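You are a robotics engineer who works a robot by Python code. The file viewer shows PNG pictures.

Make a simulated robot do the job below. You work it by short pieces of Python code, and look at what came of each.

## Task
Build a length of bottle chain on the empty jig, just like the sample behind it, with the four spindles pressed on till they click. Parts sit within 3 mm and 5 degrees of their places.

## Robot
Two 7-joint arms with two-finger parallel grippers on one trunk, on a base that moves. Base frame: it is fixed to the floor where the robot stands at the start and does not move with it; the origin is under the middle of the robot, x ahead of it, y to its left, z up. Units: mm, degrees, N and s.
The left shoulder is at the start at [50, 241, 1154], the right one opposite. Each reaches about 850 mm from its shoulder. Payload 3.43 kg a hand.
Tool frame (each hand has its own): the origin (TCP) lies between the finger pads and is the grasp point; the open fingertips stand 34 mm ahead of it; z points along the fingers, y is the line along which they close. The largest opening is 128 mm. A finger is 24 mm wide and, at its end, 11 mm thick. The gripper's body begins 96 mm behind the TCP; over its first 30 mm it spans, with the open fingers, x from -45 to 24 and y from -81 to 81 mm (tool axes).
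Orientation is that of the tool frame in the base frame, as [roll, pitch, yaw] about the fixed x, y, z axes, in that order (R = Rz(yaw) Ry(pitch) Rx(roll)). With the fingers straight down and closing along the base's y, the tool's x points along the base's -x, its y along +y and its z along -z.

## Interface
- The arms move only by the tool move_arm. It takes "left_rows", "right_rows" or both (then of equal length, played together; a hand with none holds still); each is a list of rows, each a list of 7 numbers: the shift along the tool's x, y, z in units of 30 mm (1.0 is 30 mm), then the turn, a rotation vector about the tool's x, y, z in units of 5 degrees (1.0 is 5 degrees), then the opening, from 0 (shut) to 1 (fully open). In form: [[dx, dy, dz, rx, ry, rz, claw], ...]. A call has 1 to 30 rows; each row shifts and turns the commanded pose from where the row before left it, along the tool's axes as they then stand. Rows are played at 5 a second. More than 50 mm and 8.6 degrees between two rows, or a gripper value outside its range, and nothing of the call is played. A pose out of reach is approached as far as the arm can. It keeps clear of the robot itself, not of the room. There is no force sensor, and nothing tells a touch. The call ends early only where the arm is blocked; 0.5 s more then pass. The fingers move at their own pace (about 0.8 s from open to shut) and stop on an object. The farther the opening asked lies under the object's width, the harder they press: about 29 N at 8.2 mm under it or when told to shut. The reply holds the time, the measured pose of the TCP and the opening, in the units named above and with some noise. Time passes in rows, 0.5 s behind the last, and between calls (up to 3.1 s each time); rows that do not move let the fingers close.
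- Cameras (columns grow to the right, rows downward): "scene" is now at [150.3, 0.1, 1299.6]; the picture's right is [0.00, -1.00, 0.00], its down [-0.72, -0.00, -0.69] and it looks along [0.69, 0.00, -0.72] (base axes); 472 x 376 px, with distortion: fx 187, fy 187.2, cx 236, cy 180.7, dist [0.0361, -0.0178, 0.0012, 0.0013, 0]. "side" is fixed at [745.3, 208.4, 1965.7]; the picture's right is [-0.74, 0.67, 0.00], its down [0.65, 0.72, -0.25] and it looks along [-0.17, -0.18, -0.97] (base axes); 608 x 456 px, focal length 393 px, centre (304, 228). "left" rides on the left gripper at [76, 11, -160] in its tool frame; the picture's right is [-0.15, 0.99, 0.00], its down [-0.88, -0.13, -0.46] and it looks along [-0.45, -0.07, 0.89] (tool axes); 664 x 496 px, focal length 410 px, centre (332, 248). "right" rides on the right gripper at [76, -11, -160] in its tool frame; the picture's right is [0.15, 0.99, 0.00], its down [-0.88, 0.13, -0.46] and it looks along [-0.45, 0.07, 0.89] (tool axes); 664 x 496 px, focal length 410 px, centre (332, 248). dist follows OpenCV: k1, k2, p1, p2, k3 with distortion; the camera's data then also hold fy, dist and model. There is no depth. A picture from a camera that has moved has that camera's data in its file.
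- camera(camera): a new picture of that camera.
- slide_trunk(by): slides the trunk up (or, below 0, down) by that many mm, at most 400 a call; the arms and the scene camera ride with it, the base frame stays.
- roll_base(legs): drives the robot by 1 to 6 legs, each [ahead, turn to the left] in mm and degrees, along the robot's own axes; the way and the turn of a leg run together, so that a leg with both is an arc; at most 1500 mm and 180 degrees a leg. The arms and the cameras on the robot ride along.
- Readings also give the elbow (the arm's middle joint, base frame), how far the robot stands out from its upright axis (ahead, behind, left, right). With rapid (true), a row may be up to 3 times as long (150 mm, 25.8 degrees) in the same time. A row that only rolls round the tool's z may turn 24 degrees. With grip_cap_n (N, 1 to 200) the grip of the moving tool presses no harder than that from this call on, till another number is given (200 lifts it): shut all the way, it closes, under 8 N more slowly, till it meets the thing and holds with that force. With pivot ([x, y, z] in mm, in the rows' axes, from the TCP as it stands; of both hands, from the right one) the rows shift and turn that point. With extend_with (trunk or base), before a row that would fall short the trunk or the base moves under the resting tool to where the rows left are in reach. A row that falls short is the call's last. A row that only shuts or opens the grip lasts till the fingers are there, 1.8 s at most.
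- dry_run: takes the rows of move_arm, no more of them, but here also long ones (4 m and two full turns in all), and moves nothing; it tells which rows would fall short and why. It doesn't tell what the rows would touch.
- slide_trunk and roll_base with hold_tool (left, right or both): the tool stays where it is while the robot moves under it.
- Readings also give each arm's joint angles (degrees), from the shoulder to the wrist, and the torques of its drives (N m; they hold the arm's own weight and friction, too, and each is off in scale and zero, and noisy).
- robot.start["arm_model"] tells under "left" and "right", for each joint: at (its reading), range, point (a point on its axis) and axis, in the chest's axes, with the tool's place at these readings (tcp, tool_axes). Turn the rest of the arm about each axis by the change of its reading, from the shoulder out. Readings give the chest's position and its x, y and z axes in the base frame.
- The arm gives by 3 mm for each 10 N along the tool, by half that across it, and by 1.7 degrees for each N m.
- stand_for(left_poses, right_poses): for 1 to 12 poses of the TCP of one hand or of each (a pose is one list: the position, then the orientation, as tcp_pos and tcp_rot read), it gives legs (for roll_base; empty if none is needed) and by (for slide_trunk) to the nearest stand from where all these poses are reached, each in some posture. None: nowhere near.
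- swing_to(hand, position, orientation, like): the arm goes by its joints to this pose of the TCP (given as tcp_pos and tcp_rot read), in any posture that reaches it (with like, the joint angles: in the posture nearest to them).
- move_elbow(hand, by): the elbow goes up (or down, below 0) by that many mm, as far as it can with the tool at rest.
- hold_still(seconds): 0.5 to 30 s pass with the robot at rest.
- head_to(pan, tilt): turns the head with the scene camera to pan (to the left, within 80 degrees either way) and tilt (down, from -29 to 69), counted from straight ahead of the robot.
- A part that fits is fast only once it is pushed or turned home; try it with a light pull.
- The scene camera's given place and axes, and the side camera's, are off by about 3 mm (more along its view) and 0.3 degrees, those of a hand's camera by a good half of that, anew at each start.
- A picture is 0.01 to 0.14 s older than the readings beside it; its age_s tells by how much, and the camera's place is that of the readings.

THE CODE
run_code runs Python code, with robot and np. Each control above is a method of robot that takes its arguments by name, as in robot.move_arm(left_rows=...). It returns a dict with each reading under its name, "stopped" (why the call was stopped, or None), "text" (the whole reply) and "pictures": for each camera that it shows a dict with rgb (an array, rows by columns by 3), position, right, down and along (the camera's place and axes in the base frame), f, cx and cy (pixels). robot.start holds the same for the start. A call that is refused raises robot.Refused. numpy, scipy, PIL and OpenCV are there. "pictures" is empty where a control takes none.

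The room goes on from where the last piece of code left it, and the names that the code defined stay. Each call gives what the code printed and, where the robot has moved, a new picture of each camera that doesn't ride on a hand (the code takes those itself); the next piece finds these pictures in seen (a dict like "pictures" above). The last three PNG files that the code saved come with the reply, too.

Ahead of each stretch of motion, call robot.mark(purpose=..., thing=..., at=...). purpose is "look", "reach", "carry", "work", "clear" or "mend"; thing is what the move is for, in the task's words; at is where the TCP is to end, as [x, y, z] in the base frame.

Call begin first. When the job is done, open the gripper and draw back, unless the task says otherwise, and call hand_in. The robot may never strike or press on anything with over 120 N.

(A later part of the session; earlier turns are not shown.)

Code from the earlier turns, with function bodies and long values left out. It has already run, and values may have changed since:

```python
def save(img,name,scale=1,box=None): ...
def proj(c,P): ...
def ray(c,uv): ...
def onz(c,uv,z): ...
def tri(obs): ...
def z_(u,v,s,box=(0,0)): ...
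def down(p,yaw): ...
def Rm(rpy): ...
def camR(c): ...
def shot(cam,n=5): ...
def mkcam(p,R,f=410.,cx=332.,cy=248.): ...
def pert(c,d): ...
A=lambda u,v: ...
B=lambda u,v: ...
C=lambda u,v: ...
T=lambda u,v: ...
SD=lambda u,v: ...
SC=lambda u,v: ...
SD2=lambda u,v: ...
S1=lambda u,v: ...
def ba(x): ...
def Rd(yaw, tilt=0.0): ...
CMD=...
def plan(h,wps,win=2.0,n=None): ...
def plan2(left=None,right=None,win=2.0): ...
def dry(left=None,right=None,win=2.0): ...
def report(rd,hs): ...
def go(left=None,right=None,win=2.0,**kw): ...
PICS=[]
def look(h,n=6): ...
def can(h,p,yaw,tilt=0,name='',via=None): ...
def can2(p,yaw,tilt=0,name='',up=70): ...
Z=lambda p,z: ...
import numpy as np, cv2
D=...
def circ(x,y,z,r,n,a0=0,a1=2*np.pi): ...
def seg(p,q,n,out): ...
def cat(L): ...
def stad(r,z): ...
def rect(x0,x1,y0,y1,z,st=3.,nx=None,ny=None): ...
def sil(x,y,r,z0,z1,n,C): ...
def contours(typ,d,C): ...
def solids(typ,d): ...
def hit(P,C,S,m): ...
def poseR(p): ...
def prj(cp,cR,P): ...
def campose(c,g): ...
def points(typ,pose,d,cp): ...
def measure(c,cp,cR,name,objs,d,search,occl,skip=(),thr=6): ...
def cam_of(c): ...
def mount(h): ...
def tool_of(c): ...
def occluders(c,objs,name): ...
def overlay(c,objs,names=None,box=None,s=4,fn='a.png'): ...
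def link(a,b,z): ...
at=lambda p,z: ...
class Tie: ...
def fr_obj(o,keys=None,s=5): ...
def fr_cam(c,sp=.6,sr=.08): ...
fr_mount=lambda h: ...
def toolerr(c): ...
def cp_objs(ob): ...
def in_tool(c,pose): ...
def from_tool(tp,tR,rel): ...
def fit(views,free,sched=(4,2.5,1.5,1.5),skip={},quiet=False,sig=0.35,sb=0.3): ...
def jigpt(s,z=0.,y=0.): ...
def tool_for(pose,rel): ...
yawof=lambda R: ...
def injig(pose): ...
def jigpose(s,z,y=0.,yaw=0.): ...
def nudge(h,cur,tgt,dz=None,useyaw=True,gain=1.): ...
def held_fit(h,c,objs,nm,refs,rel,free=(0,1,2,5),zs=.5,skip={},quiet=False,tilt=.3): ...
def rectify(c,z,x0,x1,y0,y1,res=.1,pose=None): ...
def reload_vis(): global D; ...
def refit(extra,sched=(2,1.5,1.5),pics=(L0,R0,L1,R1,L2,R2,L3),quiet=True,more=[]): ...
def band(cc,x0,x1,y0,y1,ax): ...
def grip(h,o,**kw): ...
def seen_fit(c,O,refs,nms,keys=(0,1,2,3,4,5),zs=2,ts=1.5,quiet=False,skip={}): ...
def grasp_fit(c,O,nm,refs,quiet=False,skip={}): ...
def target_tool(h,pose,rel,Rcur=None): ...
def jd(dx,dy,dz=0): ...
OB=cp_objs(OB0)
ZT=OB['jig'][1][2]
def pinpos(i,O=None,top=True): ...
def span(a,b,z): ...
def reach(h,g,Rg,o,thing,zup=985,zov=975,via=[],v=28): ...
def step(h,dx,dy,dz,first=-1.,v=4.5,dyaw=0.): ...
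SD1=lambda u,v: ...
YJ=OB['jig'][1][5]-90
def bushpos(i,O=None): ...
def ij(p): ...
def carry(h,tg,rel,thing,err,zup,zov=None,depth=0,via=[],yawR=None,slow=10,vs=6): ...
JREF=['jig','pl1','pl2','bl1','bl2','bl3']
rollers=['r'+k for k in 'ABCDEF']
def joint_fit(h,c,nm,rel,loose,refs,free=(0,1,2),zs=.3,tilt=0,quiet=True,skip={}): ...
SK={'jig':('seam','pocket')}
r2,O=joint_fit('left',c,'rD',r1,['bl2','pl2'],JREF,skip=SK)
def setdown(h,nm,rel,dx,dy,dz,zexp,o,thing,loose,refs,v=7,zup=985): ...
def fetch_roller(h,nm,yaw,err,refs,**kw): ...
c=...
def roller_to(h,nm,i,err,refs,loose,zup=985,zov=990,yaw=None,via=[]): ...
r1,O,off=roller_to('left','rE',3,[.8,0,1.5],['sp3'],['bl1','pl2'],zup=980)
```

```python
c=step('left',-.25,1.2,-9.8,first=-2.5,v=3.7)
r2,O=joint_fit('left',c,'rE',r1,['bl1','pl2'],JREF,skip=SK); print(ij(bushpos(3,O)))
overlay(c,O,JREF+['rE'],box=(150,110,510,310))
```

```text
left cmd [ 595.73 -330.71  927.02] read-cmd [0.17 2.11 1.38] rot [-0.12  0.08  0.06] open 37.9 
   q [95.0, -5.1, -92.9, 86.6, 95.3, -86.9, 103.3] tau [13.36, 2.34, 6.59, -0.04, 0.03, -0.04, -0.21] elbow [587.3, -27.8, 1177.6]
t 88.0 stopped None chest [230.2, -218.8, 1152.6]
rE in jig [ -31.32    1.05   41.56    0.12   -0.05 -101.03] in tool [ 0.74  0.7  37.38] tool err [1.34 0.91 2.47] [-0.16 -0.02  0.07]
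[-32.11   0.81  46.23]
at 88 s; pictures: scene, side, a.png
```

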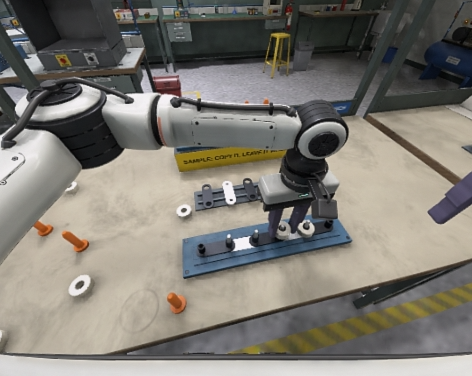

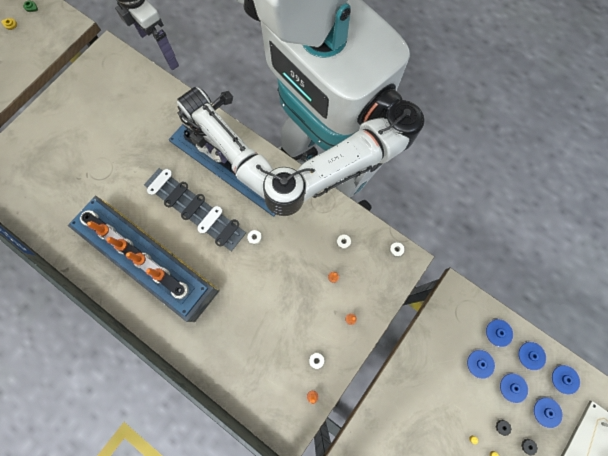

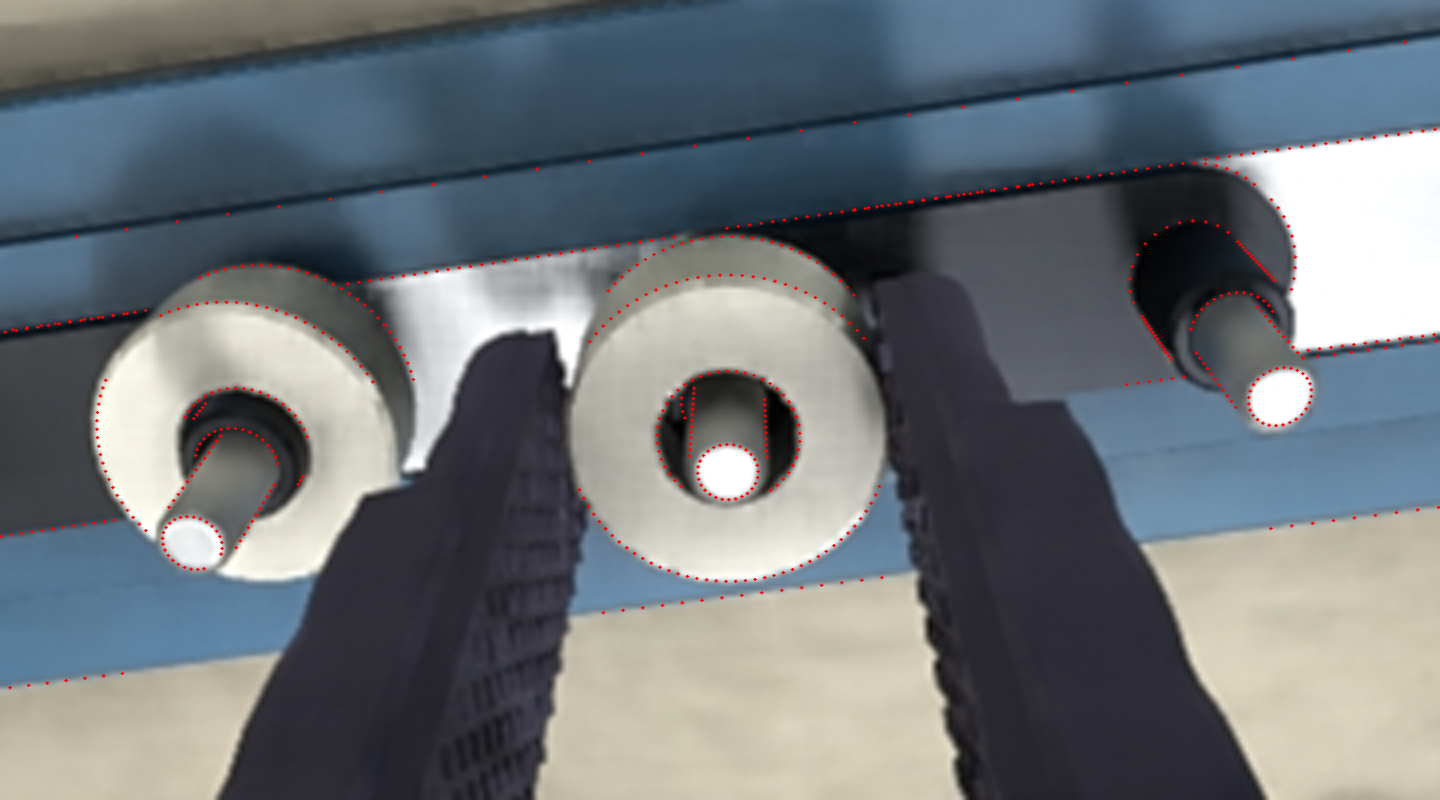

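```python
c=setdown('left','rE',r2,-.5,-.2,-17.3,23.0,51,'roller',['bl1','pl2'],JREF)
if c:
    JREF.append('rE')
    c=fetch_roller('left','rF',YJ,[-.5,1.5,.5],['sp4','sp3'],zup=982,zov=962)
```

```text
left cmd [ 596.02 -331.16  909.72] read-cmd [0.08 1.06 3.58] rot [-0.12  0.08  0.06] open 37.9 
   q [93.3, -5.3, -94.2, 86.5, 93.6, -85.6, 103.5] tau [11.18, 1.36, 5.51, -0.42, 0.06, 0.13, -0.27] elbow [587.4, -29.5, 1171.5]
t 89.0 stopped None chest [229.9, -218.7, 1152.7]
rE in jig [ -32.08    1.83   24.7     0.03   -0.08 -101.06] in tool [ 0.8   0.63 37.35] tool err [0.47 0.58 2.88] [-0.21 -0.05  0.06]
NOT DOWN
at 89 s; pictures: scene, side
```

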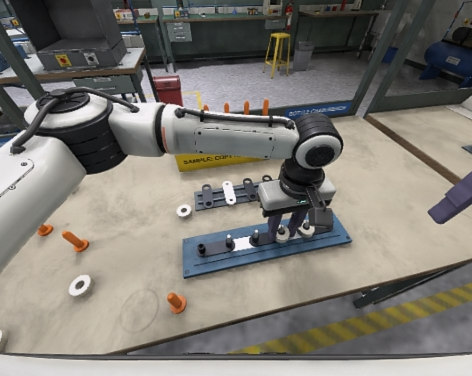

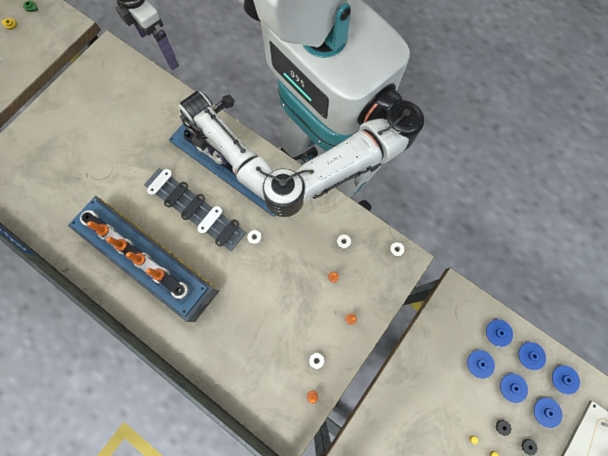

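```python
def release(h,nm,rel,zexp,o,thing,loose,refs,zup=985,zs=.7):
    O=cp_objs(OB); O[nm][1][:]=from_tool(*tool_of(PICS[-1]),rel)
    p0=CMD[h]['p']; robot.mark(purpose='clear',thing=thing,at=[float(p0[0]),float(p0[1]),zup])
    grip(h,o); c=look(h)
    O[nm][1][2]=ZT+zexp; O[nm][1][3:5]=0
    fit([(c,O,refs)],fr_cam(c,1.5,.1),quiet=True,skip=SK)
    fr=fr_cam(c,1.5,.1)+fr_obj(O[nm],s=1)+[(O[nm][1],2,zs)]
    for k in loose: fr+=fr_obj(O[k],s=.4)
    fit([(c,O,refs+[nm])],fr,quiet=True,skip=SK); print('placed',nm,injig(O[nm][1]))
    for k in [nm]+loose: OB[k][1][:]=O[k][1]
    overlay(c,O,refs+[nm],box=(120,100,540,320),fn='b.png')
    return c
def setdown(h,nm,rel,dx,dy,dz,zexp,o,thing,loose,refs,v=7,zup=985,tol=2.5):
    p0=CMD[h]['p']
    go(**{h:[dict(p=p0+jd(dx,dy,dz),v=v)]},win=0.6); c=look(h)
    r,O=joint_fit(h,c,nm,rel,loose,refs,skip=SK)
    if injig(O[nm][1])[2]>zexp+tol: print('NOT DOWN'); return None
    return release(h,nm,r,zexp,o,thing,loose,refs,zup)
c=release('left','rE',r2,23.0,51,'roller',['bl1','pl2'],JREF)
JREF.append('rE')
if injig(OB['rE'][1])[2]<24.3: c=fetch_roller('left','rF',YJ,[-.5,1.5,.5],['sp4','sp3'],zup=982,zov=962)
```

```text
left cmd [ 596.02 -331.16  909.72] read-cmd [-0.52  0.56  0.28] rot [-0.12  0.08  0.06] open 50.8 
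   q [93.1, -5.4, -94.4, 86.6, 93.5, -85.4, 103.5] tau [13.34, 2.04, 7.04, -0.07, 0.05, -0.04, -0.22] elbow [589.6, -32.0, 1169.4]
t 89.8 stopped None chest [230.2, -218.9, 1152.5]
placed rE [ -32.2     1.53   23.8     0.      0.   -101.05]
left cmd [776.05 289.59 888.23] read-cmd [-3.95  0.21 -0.23] rot [0.1  0.02 0.06] open 60.1 
   q [86.9, 56.0, -91.4, 54.6, 90.8, -85.8, 10.3] tau [13.76, 2.48, 5.44, 0.55, 0.02, -0.02, -0.2] elbow [475.4, 266.3, 1144.4]
t 94.6 stopped None chest [228.1, -218.5, 1156.0]
48 rF 118 rms 0.33 topf:48/+0.12 bot:20/-0.15 hole:50/-0.02
(array([-1.66,  0.01,  0.69]), array([ 0.1 , -0.11, -0.01])) in tool [-1.34  1.19 38.38]
at 95 s; pictures: scene, side, b.png, a.png
```

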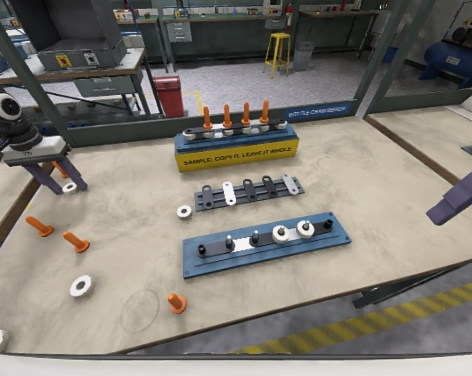

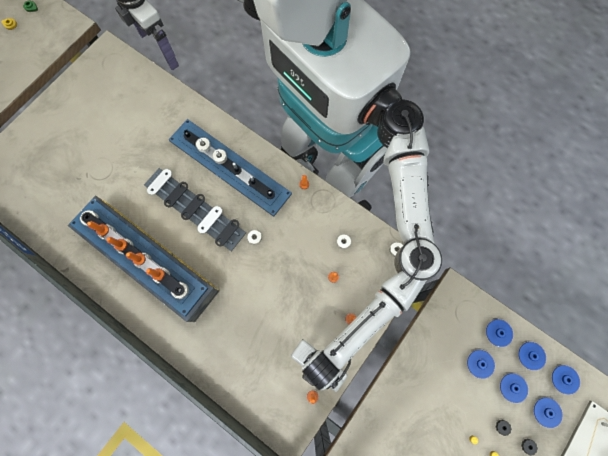

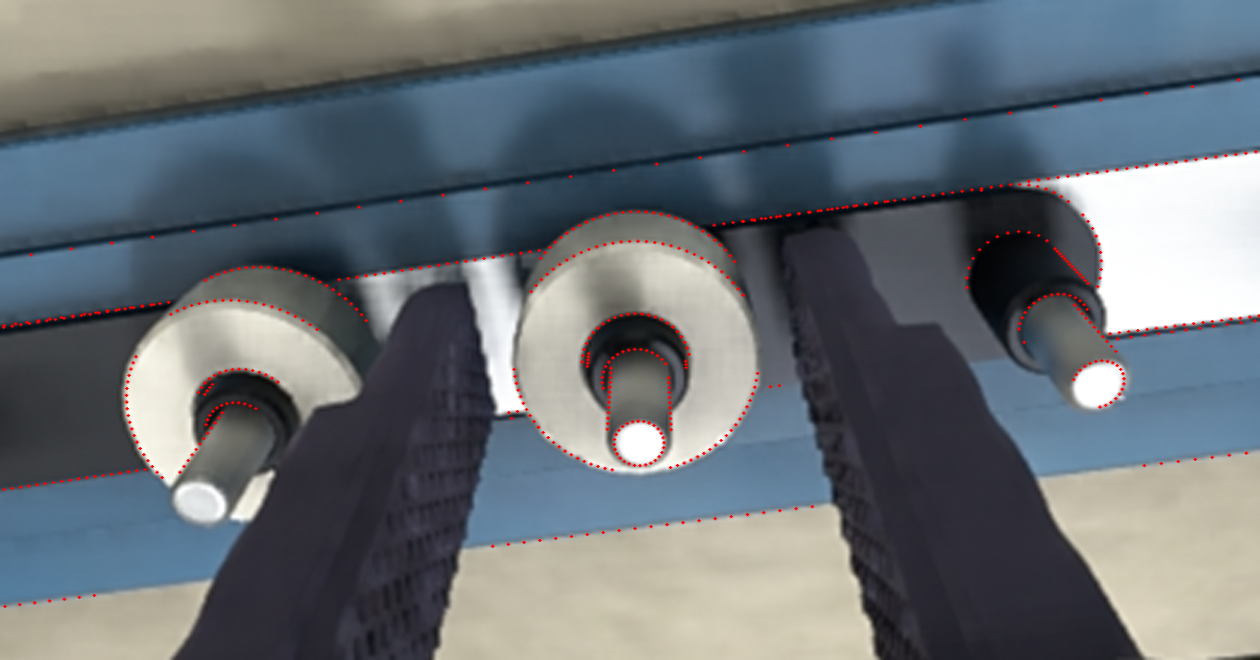

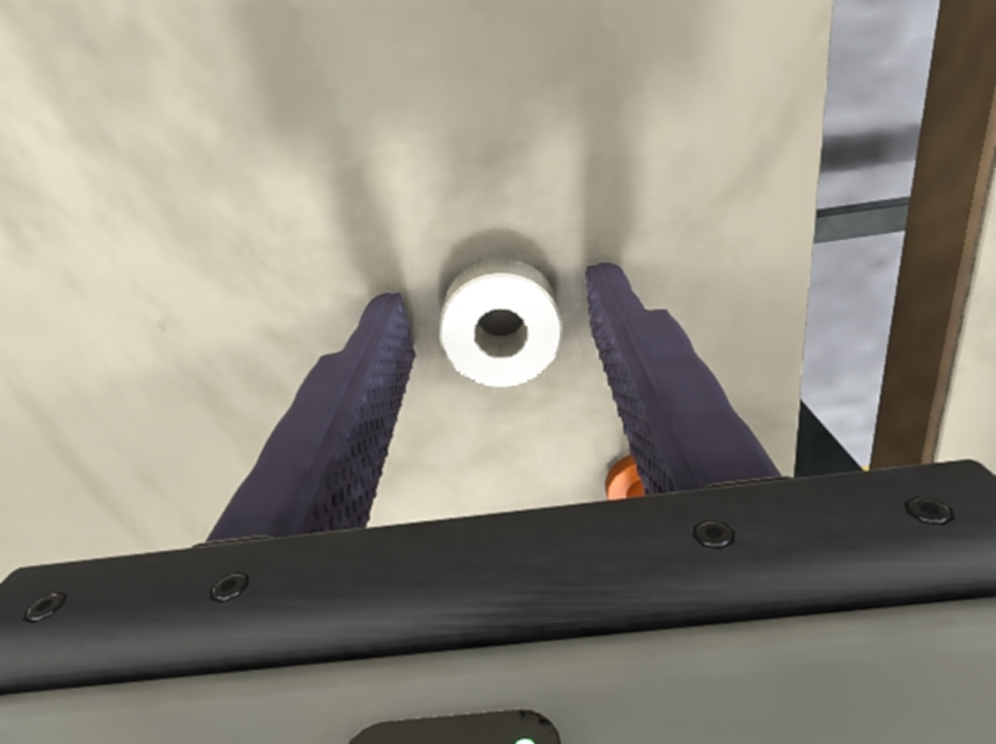

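```python
r1,O,off=roller_to('left','rF',2,[1.3,.3,2.0],[],['bl1','pl1'],zup=965,zov=985)
```

```text
left cmd [776.05 289.59 888.23] read-cmd [-3.95  0.31 -0.33] rot [0.1  0.02 0.06] open 38.3 
   q [86.9, 56.1, -91.4, 54.6, 90.8, -85.8, 10.3] tau [14.1, 2.72, 5.61, -0.08, 0.09, -0.07, -0.24] elbow [475.4, 266.3, 1144.4]
t 95.4 stopped None chest [228.2, -218.4, 1156.0]
in tool [-1.46  0.49 37.82] [ 179.94   -0.12 -168.87] tool err [-2.2   0.03  0.13] [ 0.09 -0.11 -0.01] pose [775.26 290.44 850.55   0.03   0.01   0.  ]
to [ 581.77 -268.86  936.6 ] 11.138720439505484
left cmd [ 581.77 -268.86  936.6 ] read-cmd [ 2.83 -0.74  2.2 ] rot [-0.12  0.08  0.16] open 38.3 
   q [95.6, 6.2, -91.9, 101.1, 95.3, -87.6, 106.6] tau [12.97, 1.86, 6.89, -0.51, 0.06, 0.0, -0.21] elbow [591.7, 35.0, 1182.2]
t 100.2 stopped None chest [229.7, -218.4, 1153.4]
rF in jig [  30.67    0.31   50.05   -0.1     0.07 -100.97] in tool [-1.31  0.58 37.76] tool err [ 2.   -0.32  1.76] [-0.05 -0.05  0.15]
bush [31.14  0.77 46.23] pin [31.02  0.71 67.34] OFFSET [-0.47 -0.45  3.82]
at 100 s; pictures: scene, side, a.png
```

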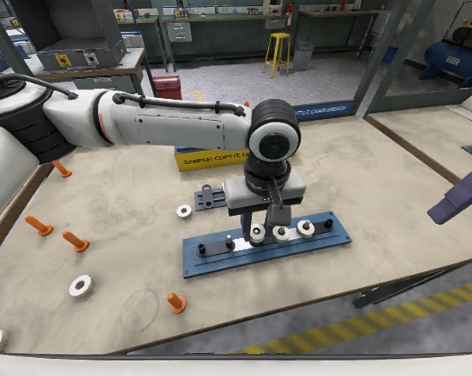

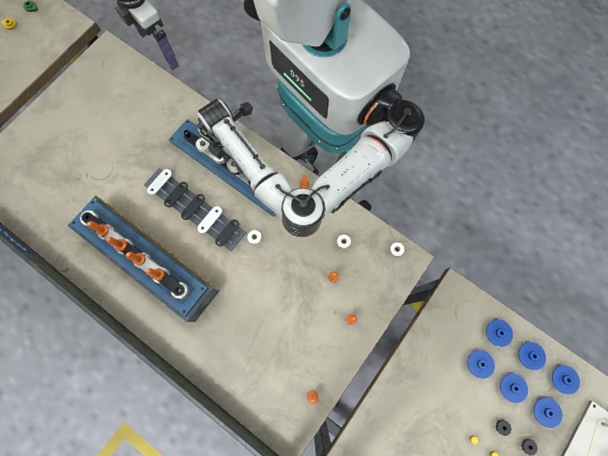

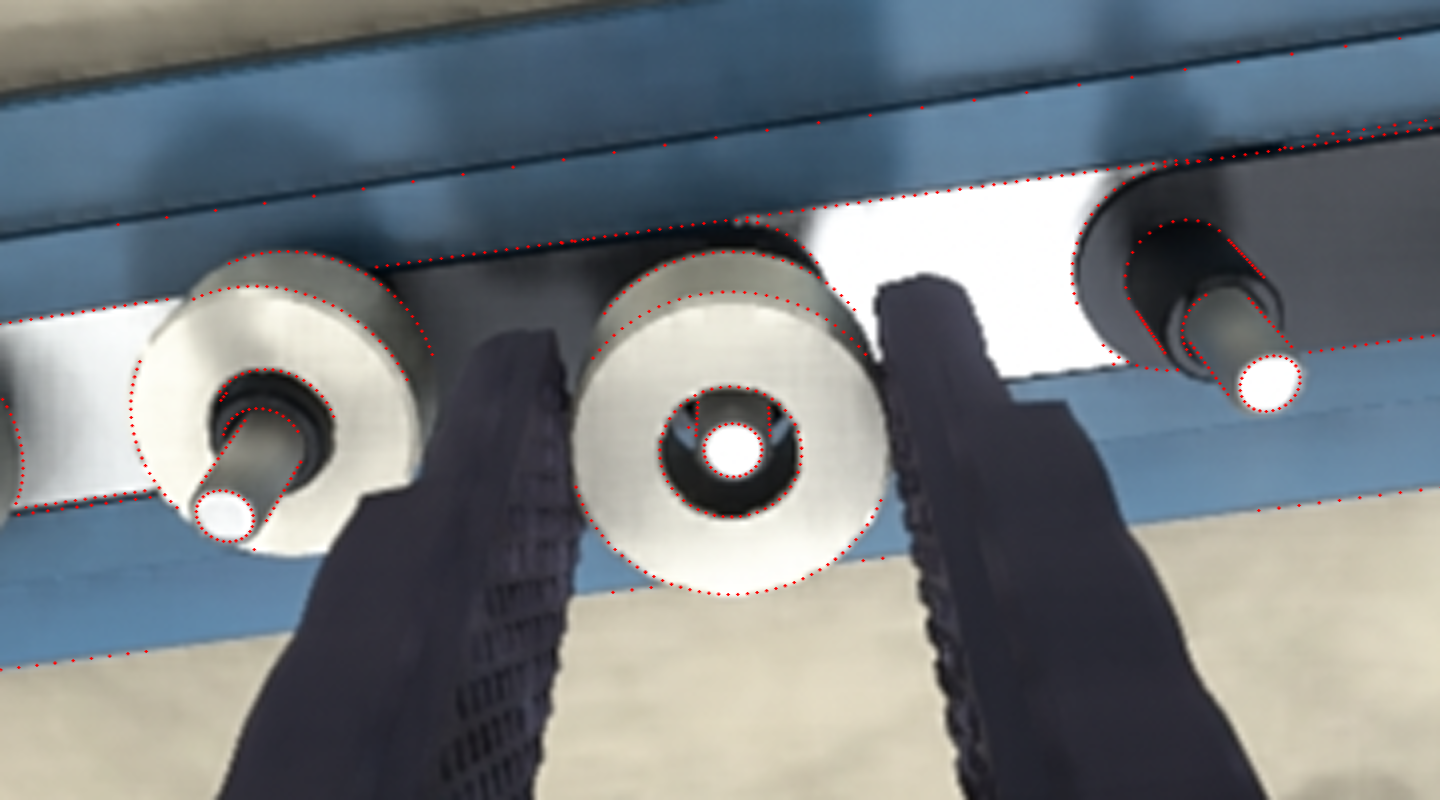

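```python
def roller_in(h,nm,i,r1,off,corr,loose):
    c=step(h,corr[0],corr[1],-off[2]-4.5,first=-max(off[2]-3,.8),v=3.7)
    r2,O=joint_fit(h,c,nm,r1,loose,JREF,skip=SK); off2=ij(O[nm][1])-ij(bushpos(i,O)); print('OFFSET',off2)
    if off2[2]>-2.3: print('NOT IN'); overlay(c,O,JREF+[nm],box=(150,110,510,310)); return None,r2
    c=setdown(h,nm,r2,-.7*off2[0],-.5*off2[1],24.6-ij(O[nm][1])[2],23.0,51,'roller',loose,JREF,tol=3)
    if c: JREF.append(nm)
    return c,r2
c,r2=roller_in('left','rF',2,r1,off,(0,.25),['bl1','pl1'])
if c: c=fetch_roller('left','rA',YJ-8,[1,-1.5,.3],['rB'],zup=982,zov=975)
```

```text
left cmd [ 581.52 -268.91  928.28] read-cmd [-0.02  0.51  1.62] rot [-0.22  0.06  0.06] open 38.3 
   q [94.8, 6.4, -92.6, 101.6, 94.3, -86.9, 106.8] tau [12.99, 2.7, 6.97, -0.11, 0.08, -0.11, -0.29] elbow [592.3, 32.3, 1180.9]
t 101.3 stopped None chest [229.7, -218.3, 1153.4]
rF in jig [  31.61    1.24   41.13   -0.03    0.06 -101.02] in tool [-1.26  0.5  37.71] tool err [1.17 0.52 1.11] [ 0.01 -0.08  0.1 ]
OFFSET [ 0.53  0.44 -5.1 ]
left cmd [ 581.81 -269.24  911.75] read-cmd [1.29 0.84 0.45] rot [-0.12  0.08  0.06] open 38.3 
   q [94.1, 6.0, -94.7, 101.1, 93.3, -84.9, 106.6] tau [13.18, 1.91, 6.96, -0.5, -0.01, -0.01, -0.23] elbow [589.8, 29.5, 1175.2]
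t 102.2 stopped None chest [228.6, -219.0, 1153.4]
rF in jig [  30.77    0.42   25.73   -0.02    0.11 -100.98] in tool [-1.2   0.51 37.64] tool err [1.93 0.16 2.17] [ 0.04 -0.03  0.15]
left cmd [ 581.81 -269.24  911.75] read-cmd [ 0.89 -0.86  0.65] rot [-0.12  0.08  0.06] open 51.5 
   q [94.1, 5.9, -94.7, 101.0, 93.3, -84.9, 106.7] tau [12.73, 2.47, 7.12, -0.19, 0.1, -0.04, -0.2] elbow [594.1, 30.1, 1173.0]
t 103.2 stopped None chest [228.6, -219.1, 1153.4]
placed rF [  30.53    0.09   23.74    0.      0.   -100.98]
NOT RUN left hand would fall short: row 10, 11, 12, 13, 14, 15, 16, 17, 18, 19 (row 10: joint 4 at its end (1 is at the shoulder); short by 39.0 mm and 1.0 degrees; another posture of the arm reaches the last pose; with extend_with the robot looks for a place from which the rows are in reach)
at 103 s; pictures: scene, side, b.png
```

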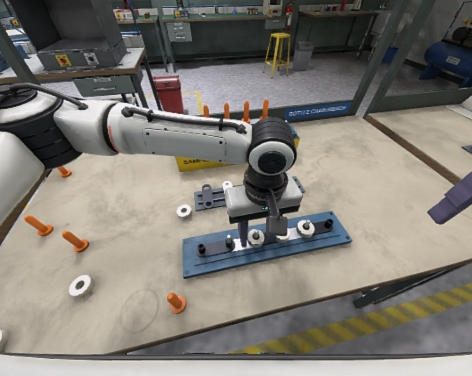

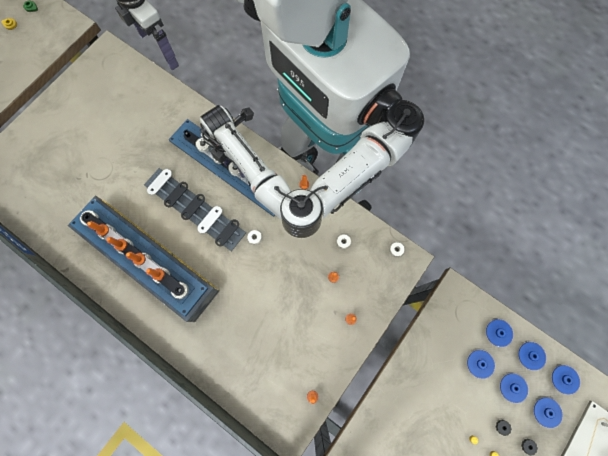

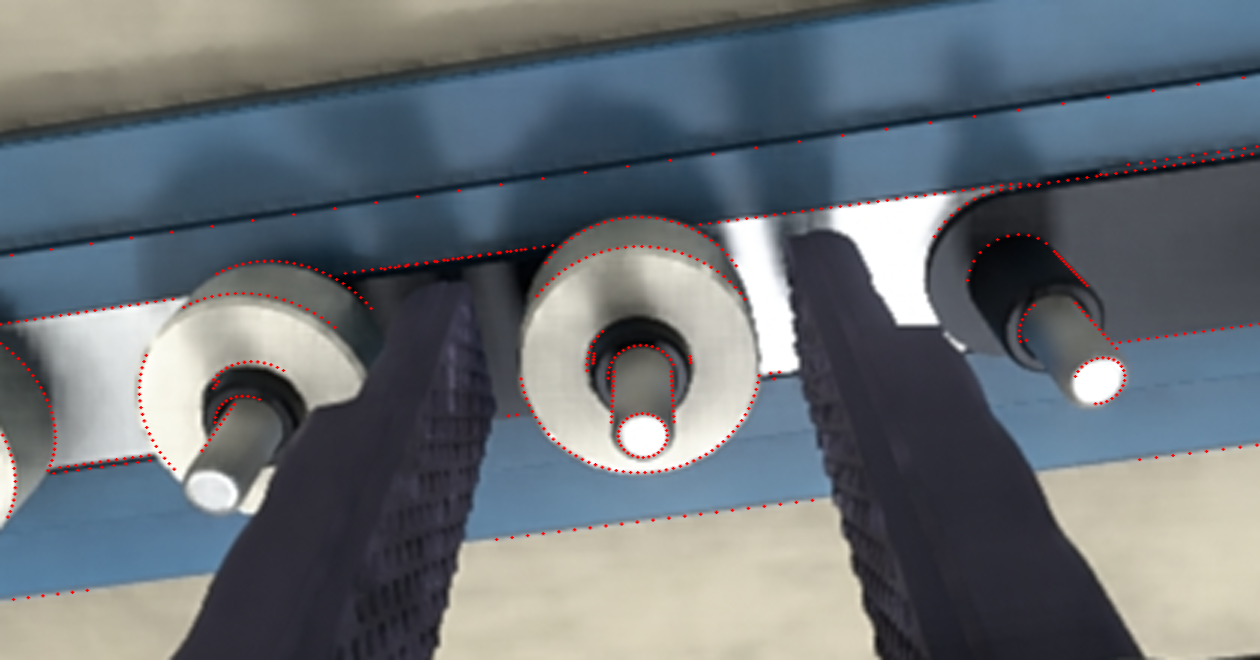

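```python
viaA=[dict(p=[528,50,980],R=Rd(YJ-4)),dict(p=[475,165,975],R=Rd(YJ-8))]
c=fetch_roller('left','rA',YJ-8,[1,-1.5,.3],['rB'],zup=982,zov=955,via=viaA)
```

```text
left cmd [398.5  225.01 888.43] read-cmd [ 0.3   0.49 -0.23] rot [-0.1  -0.01  0.26] open 59.9 
   q [91.9, 129.7, -98.2, 141.9, 84.1, -86.9, 16.5] tau [-1.49, 1.96, 4.94, 1.17, -0.02, 0.0, -0.3] elbow [102.8, 273.8, 1141.2]
t 107.4 stopped None chest [228.8, -218.9, 1151.9]
54 rA 127 rms 0.37 topf:48/+0.23 bot:29/-0.17 hole:50/-0.06
(array([ 0.39,  0.72, -0.08]), array([-0.13,  0.02,  0.21])) in tool [-0.5  -2.17 37.81]
at 107 s; pictures: scene, side, a.png
```

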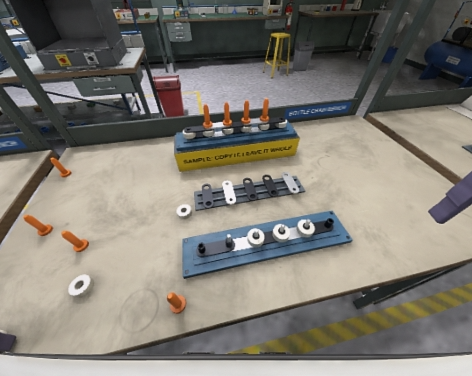

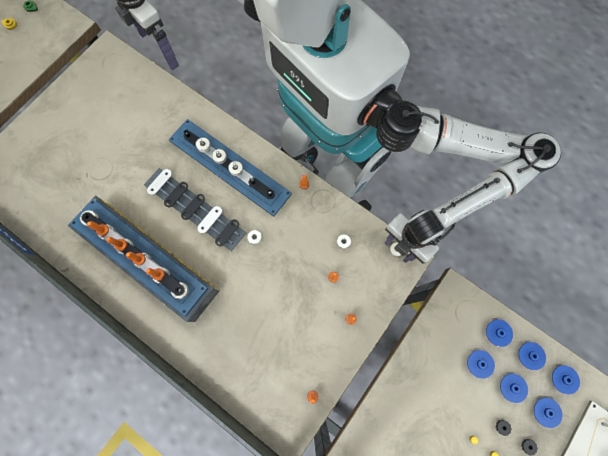

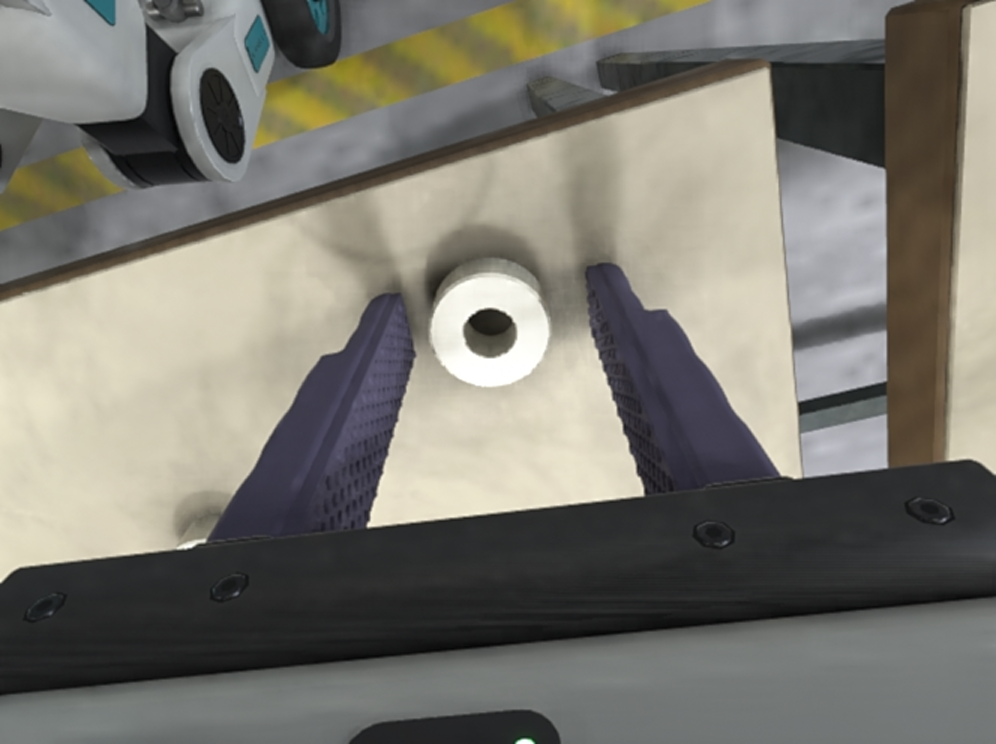

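```python
for k in ('rD','rE','rF'): OB[k][1][2]=ZT+23.2
viaB=[dict(p=[475,165,970],R=Rd(YJ-8)),dict(p=[528,50,978],R=Rd(YJ-4))]
r1,O,off=roller_to('left','rA',1,[1.0,-.2,1.0],[],['bl3','pl1','bl1','rF'],zup=955,zov=985,via=viaB)
```

```text
left cmd [398.5  225.01 888.43] read-cmd [ 0.2   0.49 -0.33] rot [-0.1  -0.01  0.26] open 38.0 
   q [91.9, 129.7, -98.2, 141.9, 84.1, -86.9, 16.5] tau [-1.18, 1.04, 4.96, 0.45, 0.13, -0.08, -0.22] elbow [102.8, 273.8, 1141.2]
t 108.1 stopped None chest [228.8, -218.9, 1151.9]
in tool [-1.    0.49 37.62] [-179.82   -0.01 -176.66] tool err [ 0.94 -1.07 -0.26] [-0.17  0.01  0.2 ] pose [400.4  224.38 850.55   0.01   0.02   0.  ]
to [ 571.38 -205.9   937.4 ] 11.138720439505484
left cmd [ 571.38 -205.9   937.4 ] read-cmd [0.42 1.3  0.5 ] rot [-0.2  -0.04 -0.04] open 38.0 
   q [93.5, 18.3, -89.7, 113.6, 93.6, -89.9, 107.1] tau [12.8, 2.29, 6.98, -0.27, 0.15, -0.01, -0.26] elbow [582.5, 93.9, 1171.9]
t 112.2 stopped None chest [229.4, -219.2, 1153.5]
rA in jig [ 96.11  -0.75  49.67   0.16  -0.12 -93.38] in tool [-0.92  0.66 37.52] tool err [1.12 1.15 0.34] [-0.09 -0.14 -0.07]
bush [94.82 -0.4  46.23] pin [95.01  0.19 67.34] OFFSET [ 1.29 -0.35  3.44]
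at 112 s; pictures: scene, side, a.png
```

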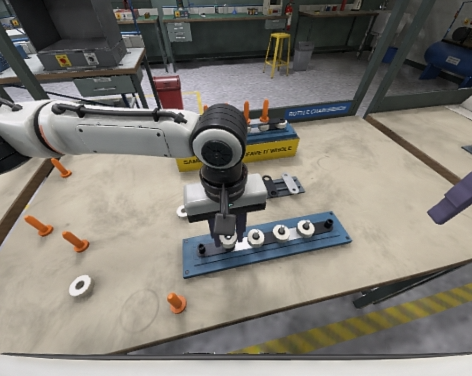

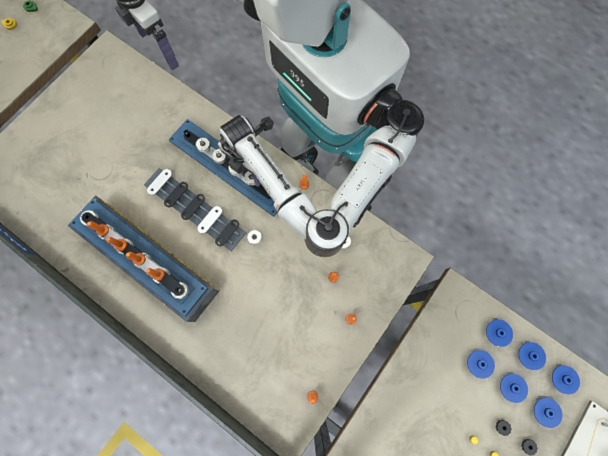

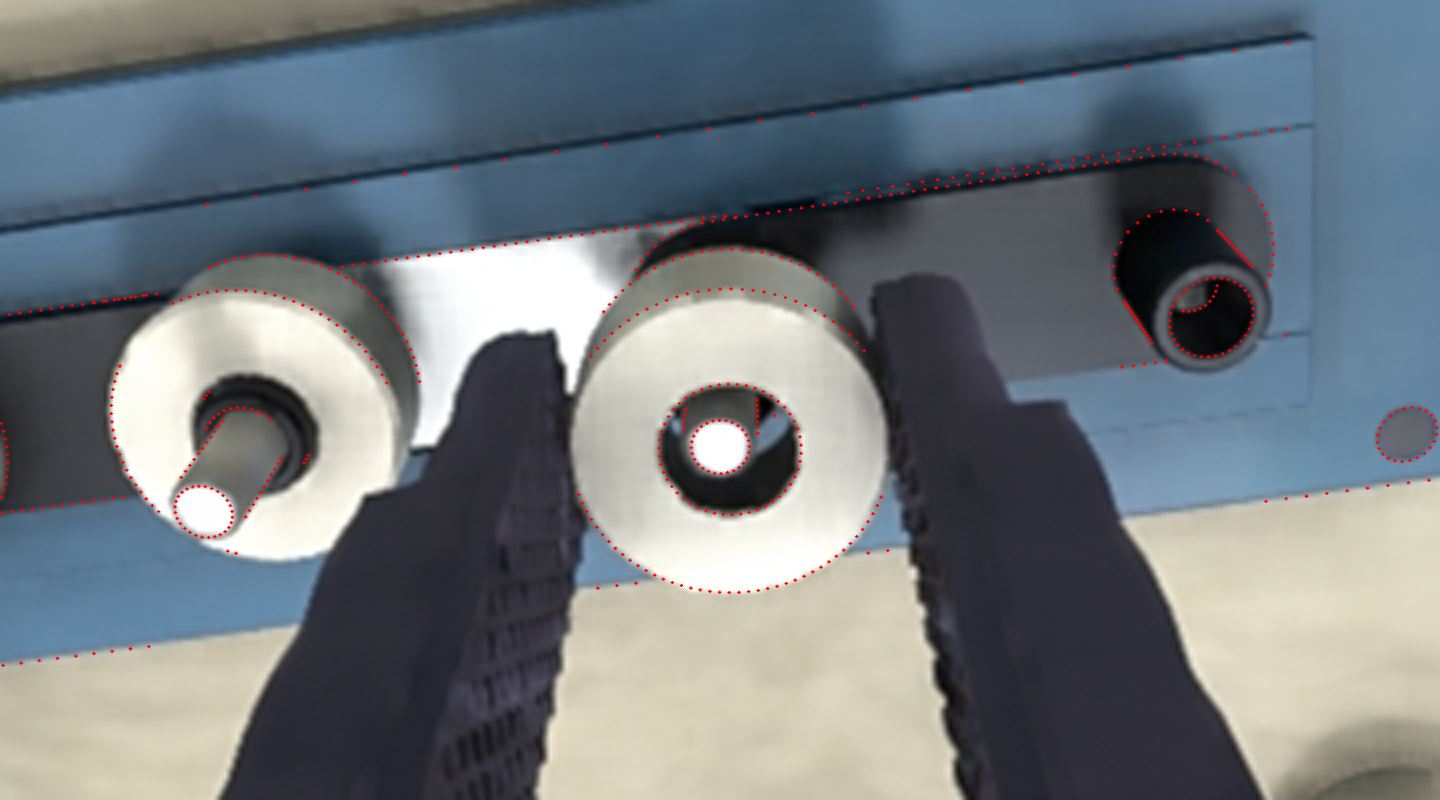

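```python
c,r2=roller_in('left','rA',1,r1,off,(-1.35,.4),['bl3','pl1'])
if c: c=fetch_roller('left','rB',YJ,[1,0,.3],['sp2','rA'][:1],zup=980,zov=960)
```

```text
left cmd [ 571.25 -207.3   929.46] read-cmd [0.85 1.3  1.64] rot [-0.22  0.06 -0.04] open 38.0 
   q [92.8, 17.9, -90.3, 113.3, 92.7, -89.4, 107.1] tau [12.91, 2.53, 6.65, 0.04, -0.06, -0.03, -0.16] elbow [584.2, 92.0, 1168.9]
t 113.3 stopped None chest [229.3, -219.2, 1153.5]
rA in jig [ 94.49  -0.7   42.77   0.16  -0.16 -93.41] in tool [-0.86  0.64 37.44] tool err [1.55 1.   1.3 ] [-0.1  -0.19 -0.11]
OFFSET [-0.35 -0.23 -3.46]
left cmd [ 571.09 -207.08  911.29] read-cmd [0.01 2.68 1.41] rot [-0.2  -0.04 -0.04] open 38.0 
   q [91.0, 18.1, -92.0, 113.7, 90.1, -88.0, 107.3] tau [12.53, 1.42, 6.54, 0.62, 0.17, -0.04, -0.19] elbow [584.8, 94.4, 1158.0]
t 114.4 stopped None chest [229.4, -219.3, 1153.5]
rA in jig [ 95.87  -0.35  24.86   0.17  -0.18 -93.38] in tool [-0.85  0.6  37.48] tool err [1.06 2.12 1.61] [-0.11 -0.24 -0.08]
left cmd [ 571.09 -207.08  911.29] read-cmd [-0.09  2.68  1.41] rot [-0.2  -0.04 -0.04] open 50.9 
   q [91.0, 18.1, -92.0, 113.7, 90.1, -88.0, 107.3] tau [12.85, 1.89, 6.79, 0.15, 0.11, -0.06, -0.23] elbow [584.8, 94.4, 1158.0]
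t 115.2 stopped None chest [229.4, -219.2, 1153.5]
placed rA [ 95.86  -0.13  23.56   0.     0.   -93.38]
left cmd [495.41 104.53 888.43] read-cmd [ 0.09 -0.53  0.97] rot [-0.02  0.1   0.46] open 58.6 
   q [80.8, 90.7, -88.7, 143.3, 83.8, -85.3, 65.0] tau [5.6, 2.33, 5.14, 0.95, 0.2, -0.13, -0.22] elbow [299.5, 330.6, 1151.6]
t 118.6 stopped None chest [228.0, -219.6, 1155.9]
60 rB 120 rms 0.34 topf:48/+0.11 bot:22/-0.06 hole:50/+0.03
(array([ 0.8 , -1.19,  1.99]), array([ 0.01, -0.05,  0.43])) in tool [-0.4   1.13 39.87]
at 119 s; pictures: scene, side, b.png, a.png
```

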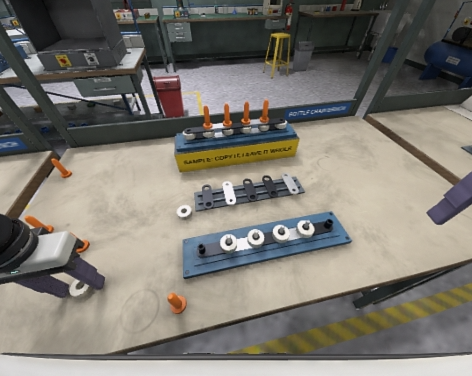

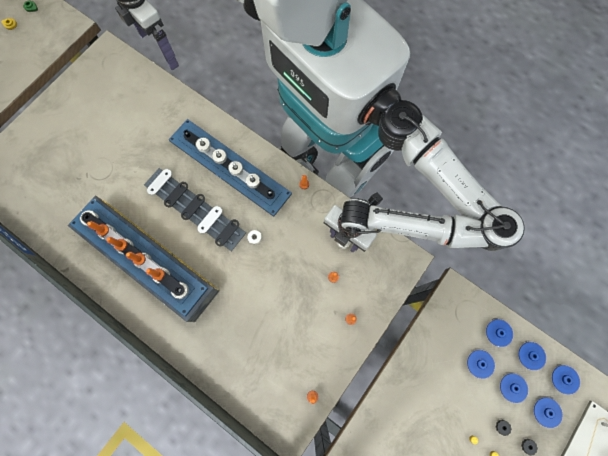

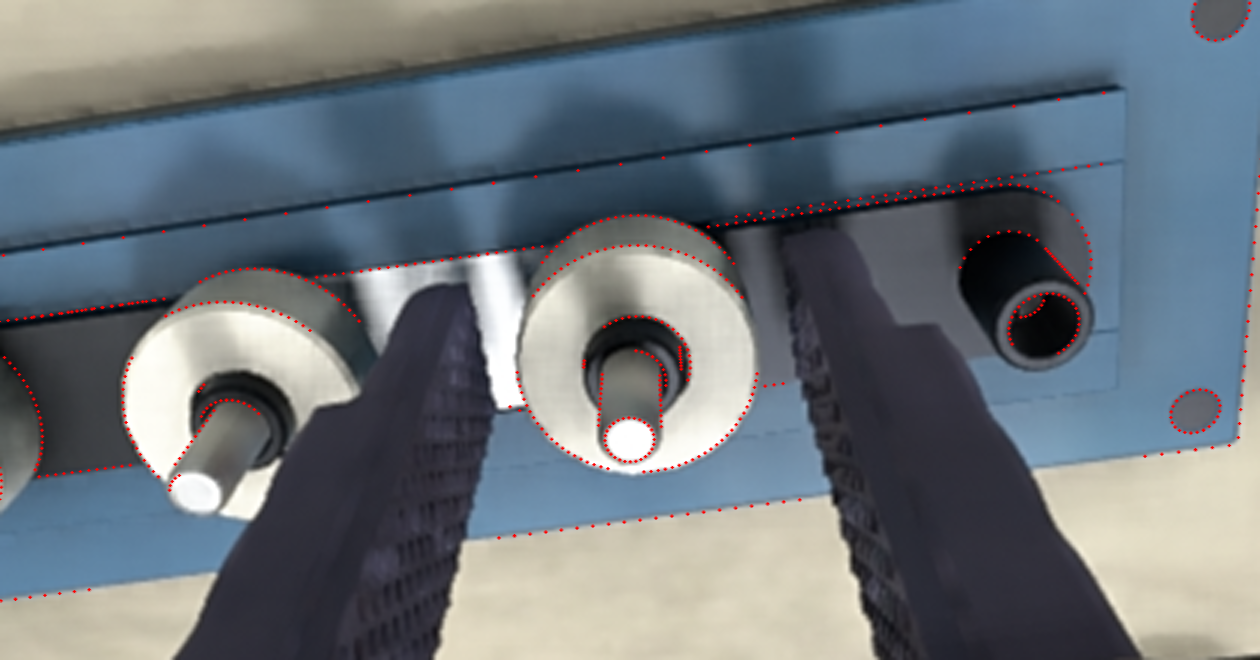

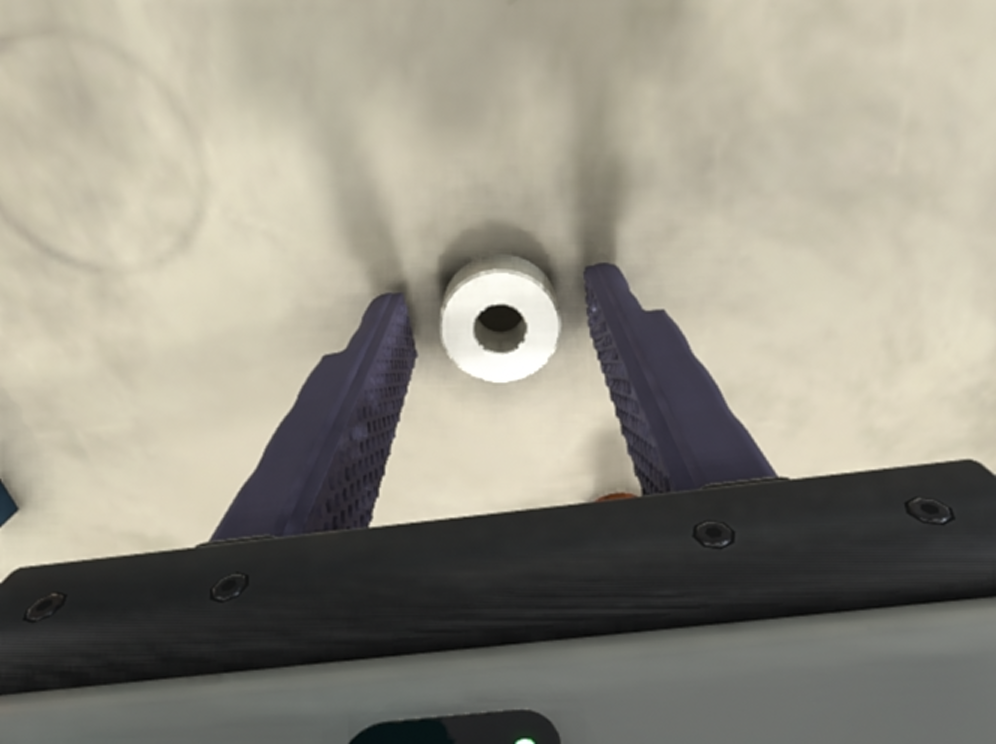

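```python
OB['rA'][1][2]=ZT+23.2
r1,O,off=roller_to('left','rB',0,[1.1,.5,.8],[],['bl3','pl1','rA'],zup=955,zov=968)
```

```text
left cmd [495.41 104.53 888.43] read-cmd [ 0.19 -0.73  1.17] rot [-0.02  0.1   0.46] open 37.9 
   q [80.8, 90.6, -88.6, 143.3, 83.8, -85.3, 65.0] tau [5.11, 3.2, 4.66, 0.9, 0.13, 0.03, -0.29] elbow [299.5, 330.6, 1151.6]
t 119.4 stopped None chest [228.0, -219.6, 1155.9]
in tool [-0.3   0.5  39.61] [-179.97   -0.09 -168.44] tool err [ 0.38 -1.41  1.73] [ 0.01 -0.06  0.42] pose [496.02 103.68 850.55   0.04   0.03   0.  ]
to [ 559.48 -143.85  939.59] 11.138720439505484
left cmd [ 559.48 -143.85  939.59] read-cmd [-1.78  1.95  2.61] rot [-0.02  0.1   0.46] open 37.9 
   q [93.2, 30.3, -87.6, 123.9, 94.6, -91.8, 105.9] tau [12.17, 2.09, 5.78, -0.37, -0.02, 0.01, -0.19] elbow [562.4, 156.3, 1166.1]
t 122.5 stopped None chest [228.9, -217.5, 1151.8]
rB in jig [ 159.57    1.72   52.29    0.17    0.02 -101.19] in tool [-0.14  0.62 39.26] tool err [-0.86  0.99  2.5 ] [ 0.05 -0.08  0.35]
bush [158.44  -1.12  46.23] pin [158.75   0.    34.05] OFFSET [1.13 2.84 6.06]
at 122 s; pictures: scene, side, a.png
```

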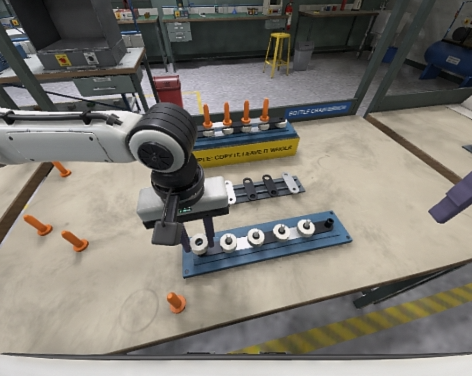

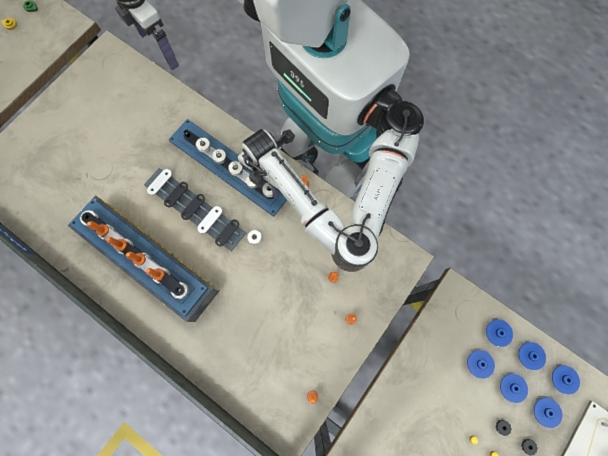

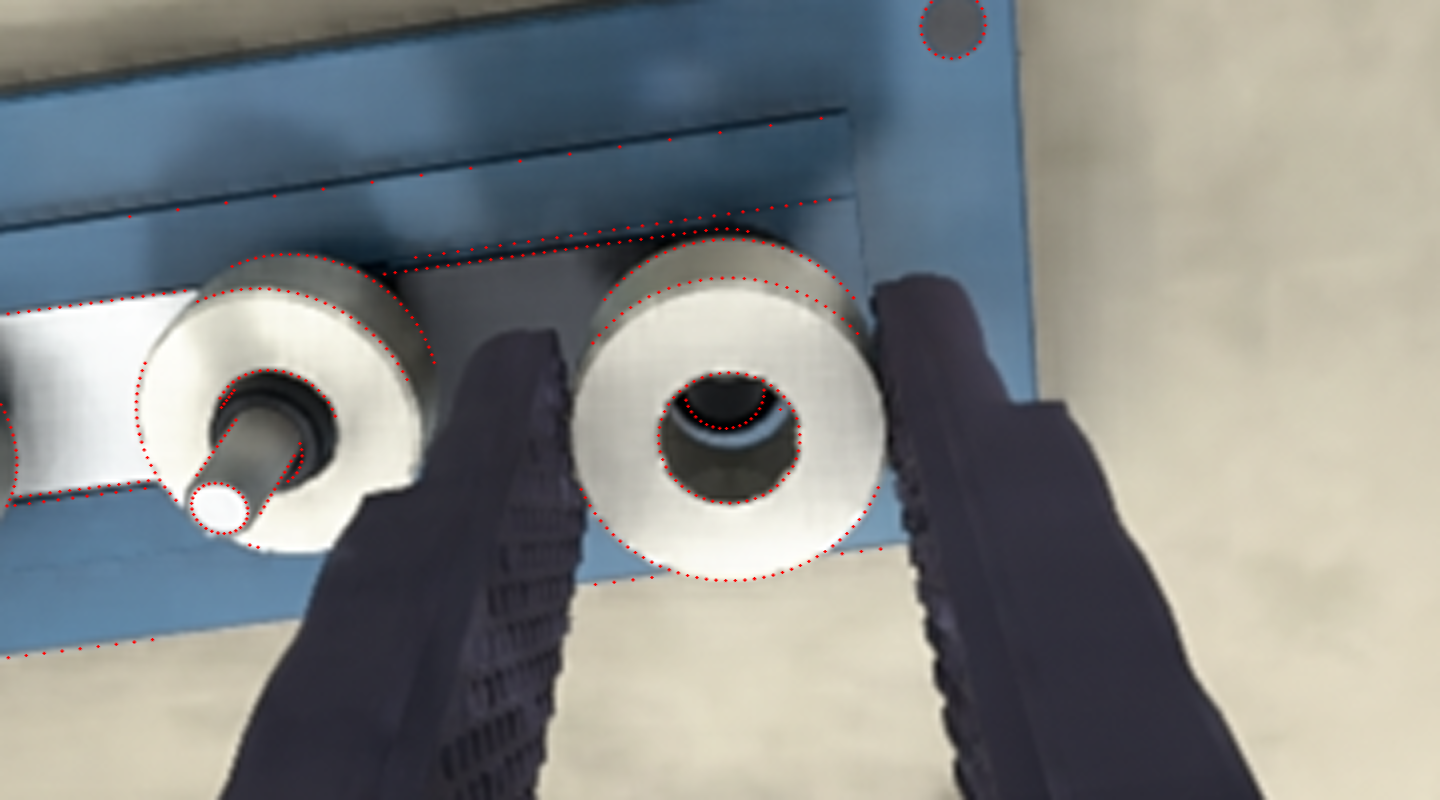

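```python
def adjust(h,nm,i,r,d,loose):
    p0=CMD[h]['p']; go(**{h:[dict(p=p0+jd(*d),t=1)]},win=0); c=look(h)
    r2,O=joint_fit(h,c,nm,r,loose,JREF,skip=SK); off=ij(O[nm][1])-ij(bushpos(i,O)); print('bush',ij(bushpos(i,O)),'OFFSET',off)
    return r2,O,off
r1,O,off=adjust('left','rB',0,r1,(-1.1,-2.0,-3.4),['bl3','pl1','rA'])
```

```text
left cmd [ 561.65 -144.54  936.19] read-cmd [-1.05  0.64  1.21] rot [-0.04  0.2   0.46] open 37.9 
   q [92.8, 30.1, -89.1, 123.3, 93.4, -90.6, 105.4] tau [12.68, 2.19, 6.57, -0.06, 0.09, -0.07, -0.19] elbow [562.3, 158.4, 1171.2]
t 123.1 stopped None chest [230.1, -219.3, 1155.6]
rB in jig [ 158.01   -0.9    47.74    0.17    0.13 -101.15] in tool [-0.09  0.64 39.16] tool err [-0.05  0.66  1.26] [0.03 0.02 0.39]
bush [158.34  -1.7   46.23] OFFSET [-0.32  0.81  1.51]
at 123 s; pictures: scene, side
```

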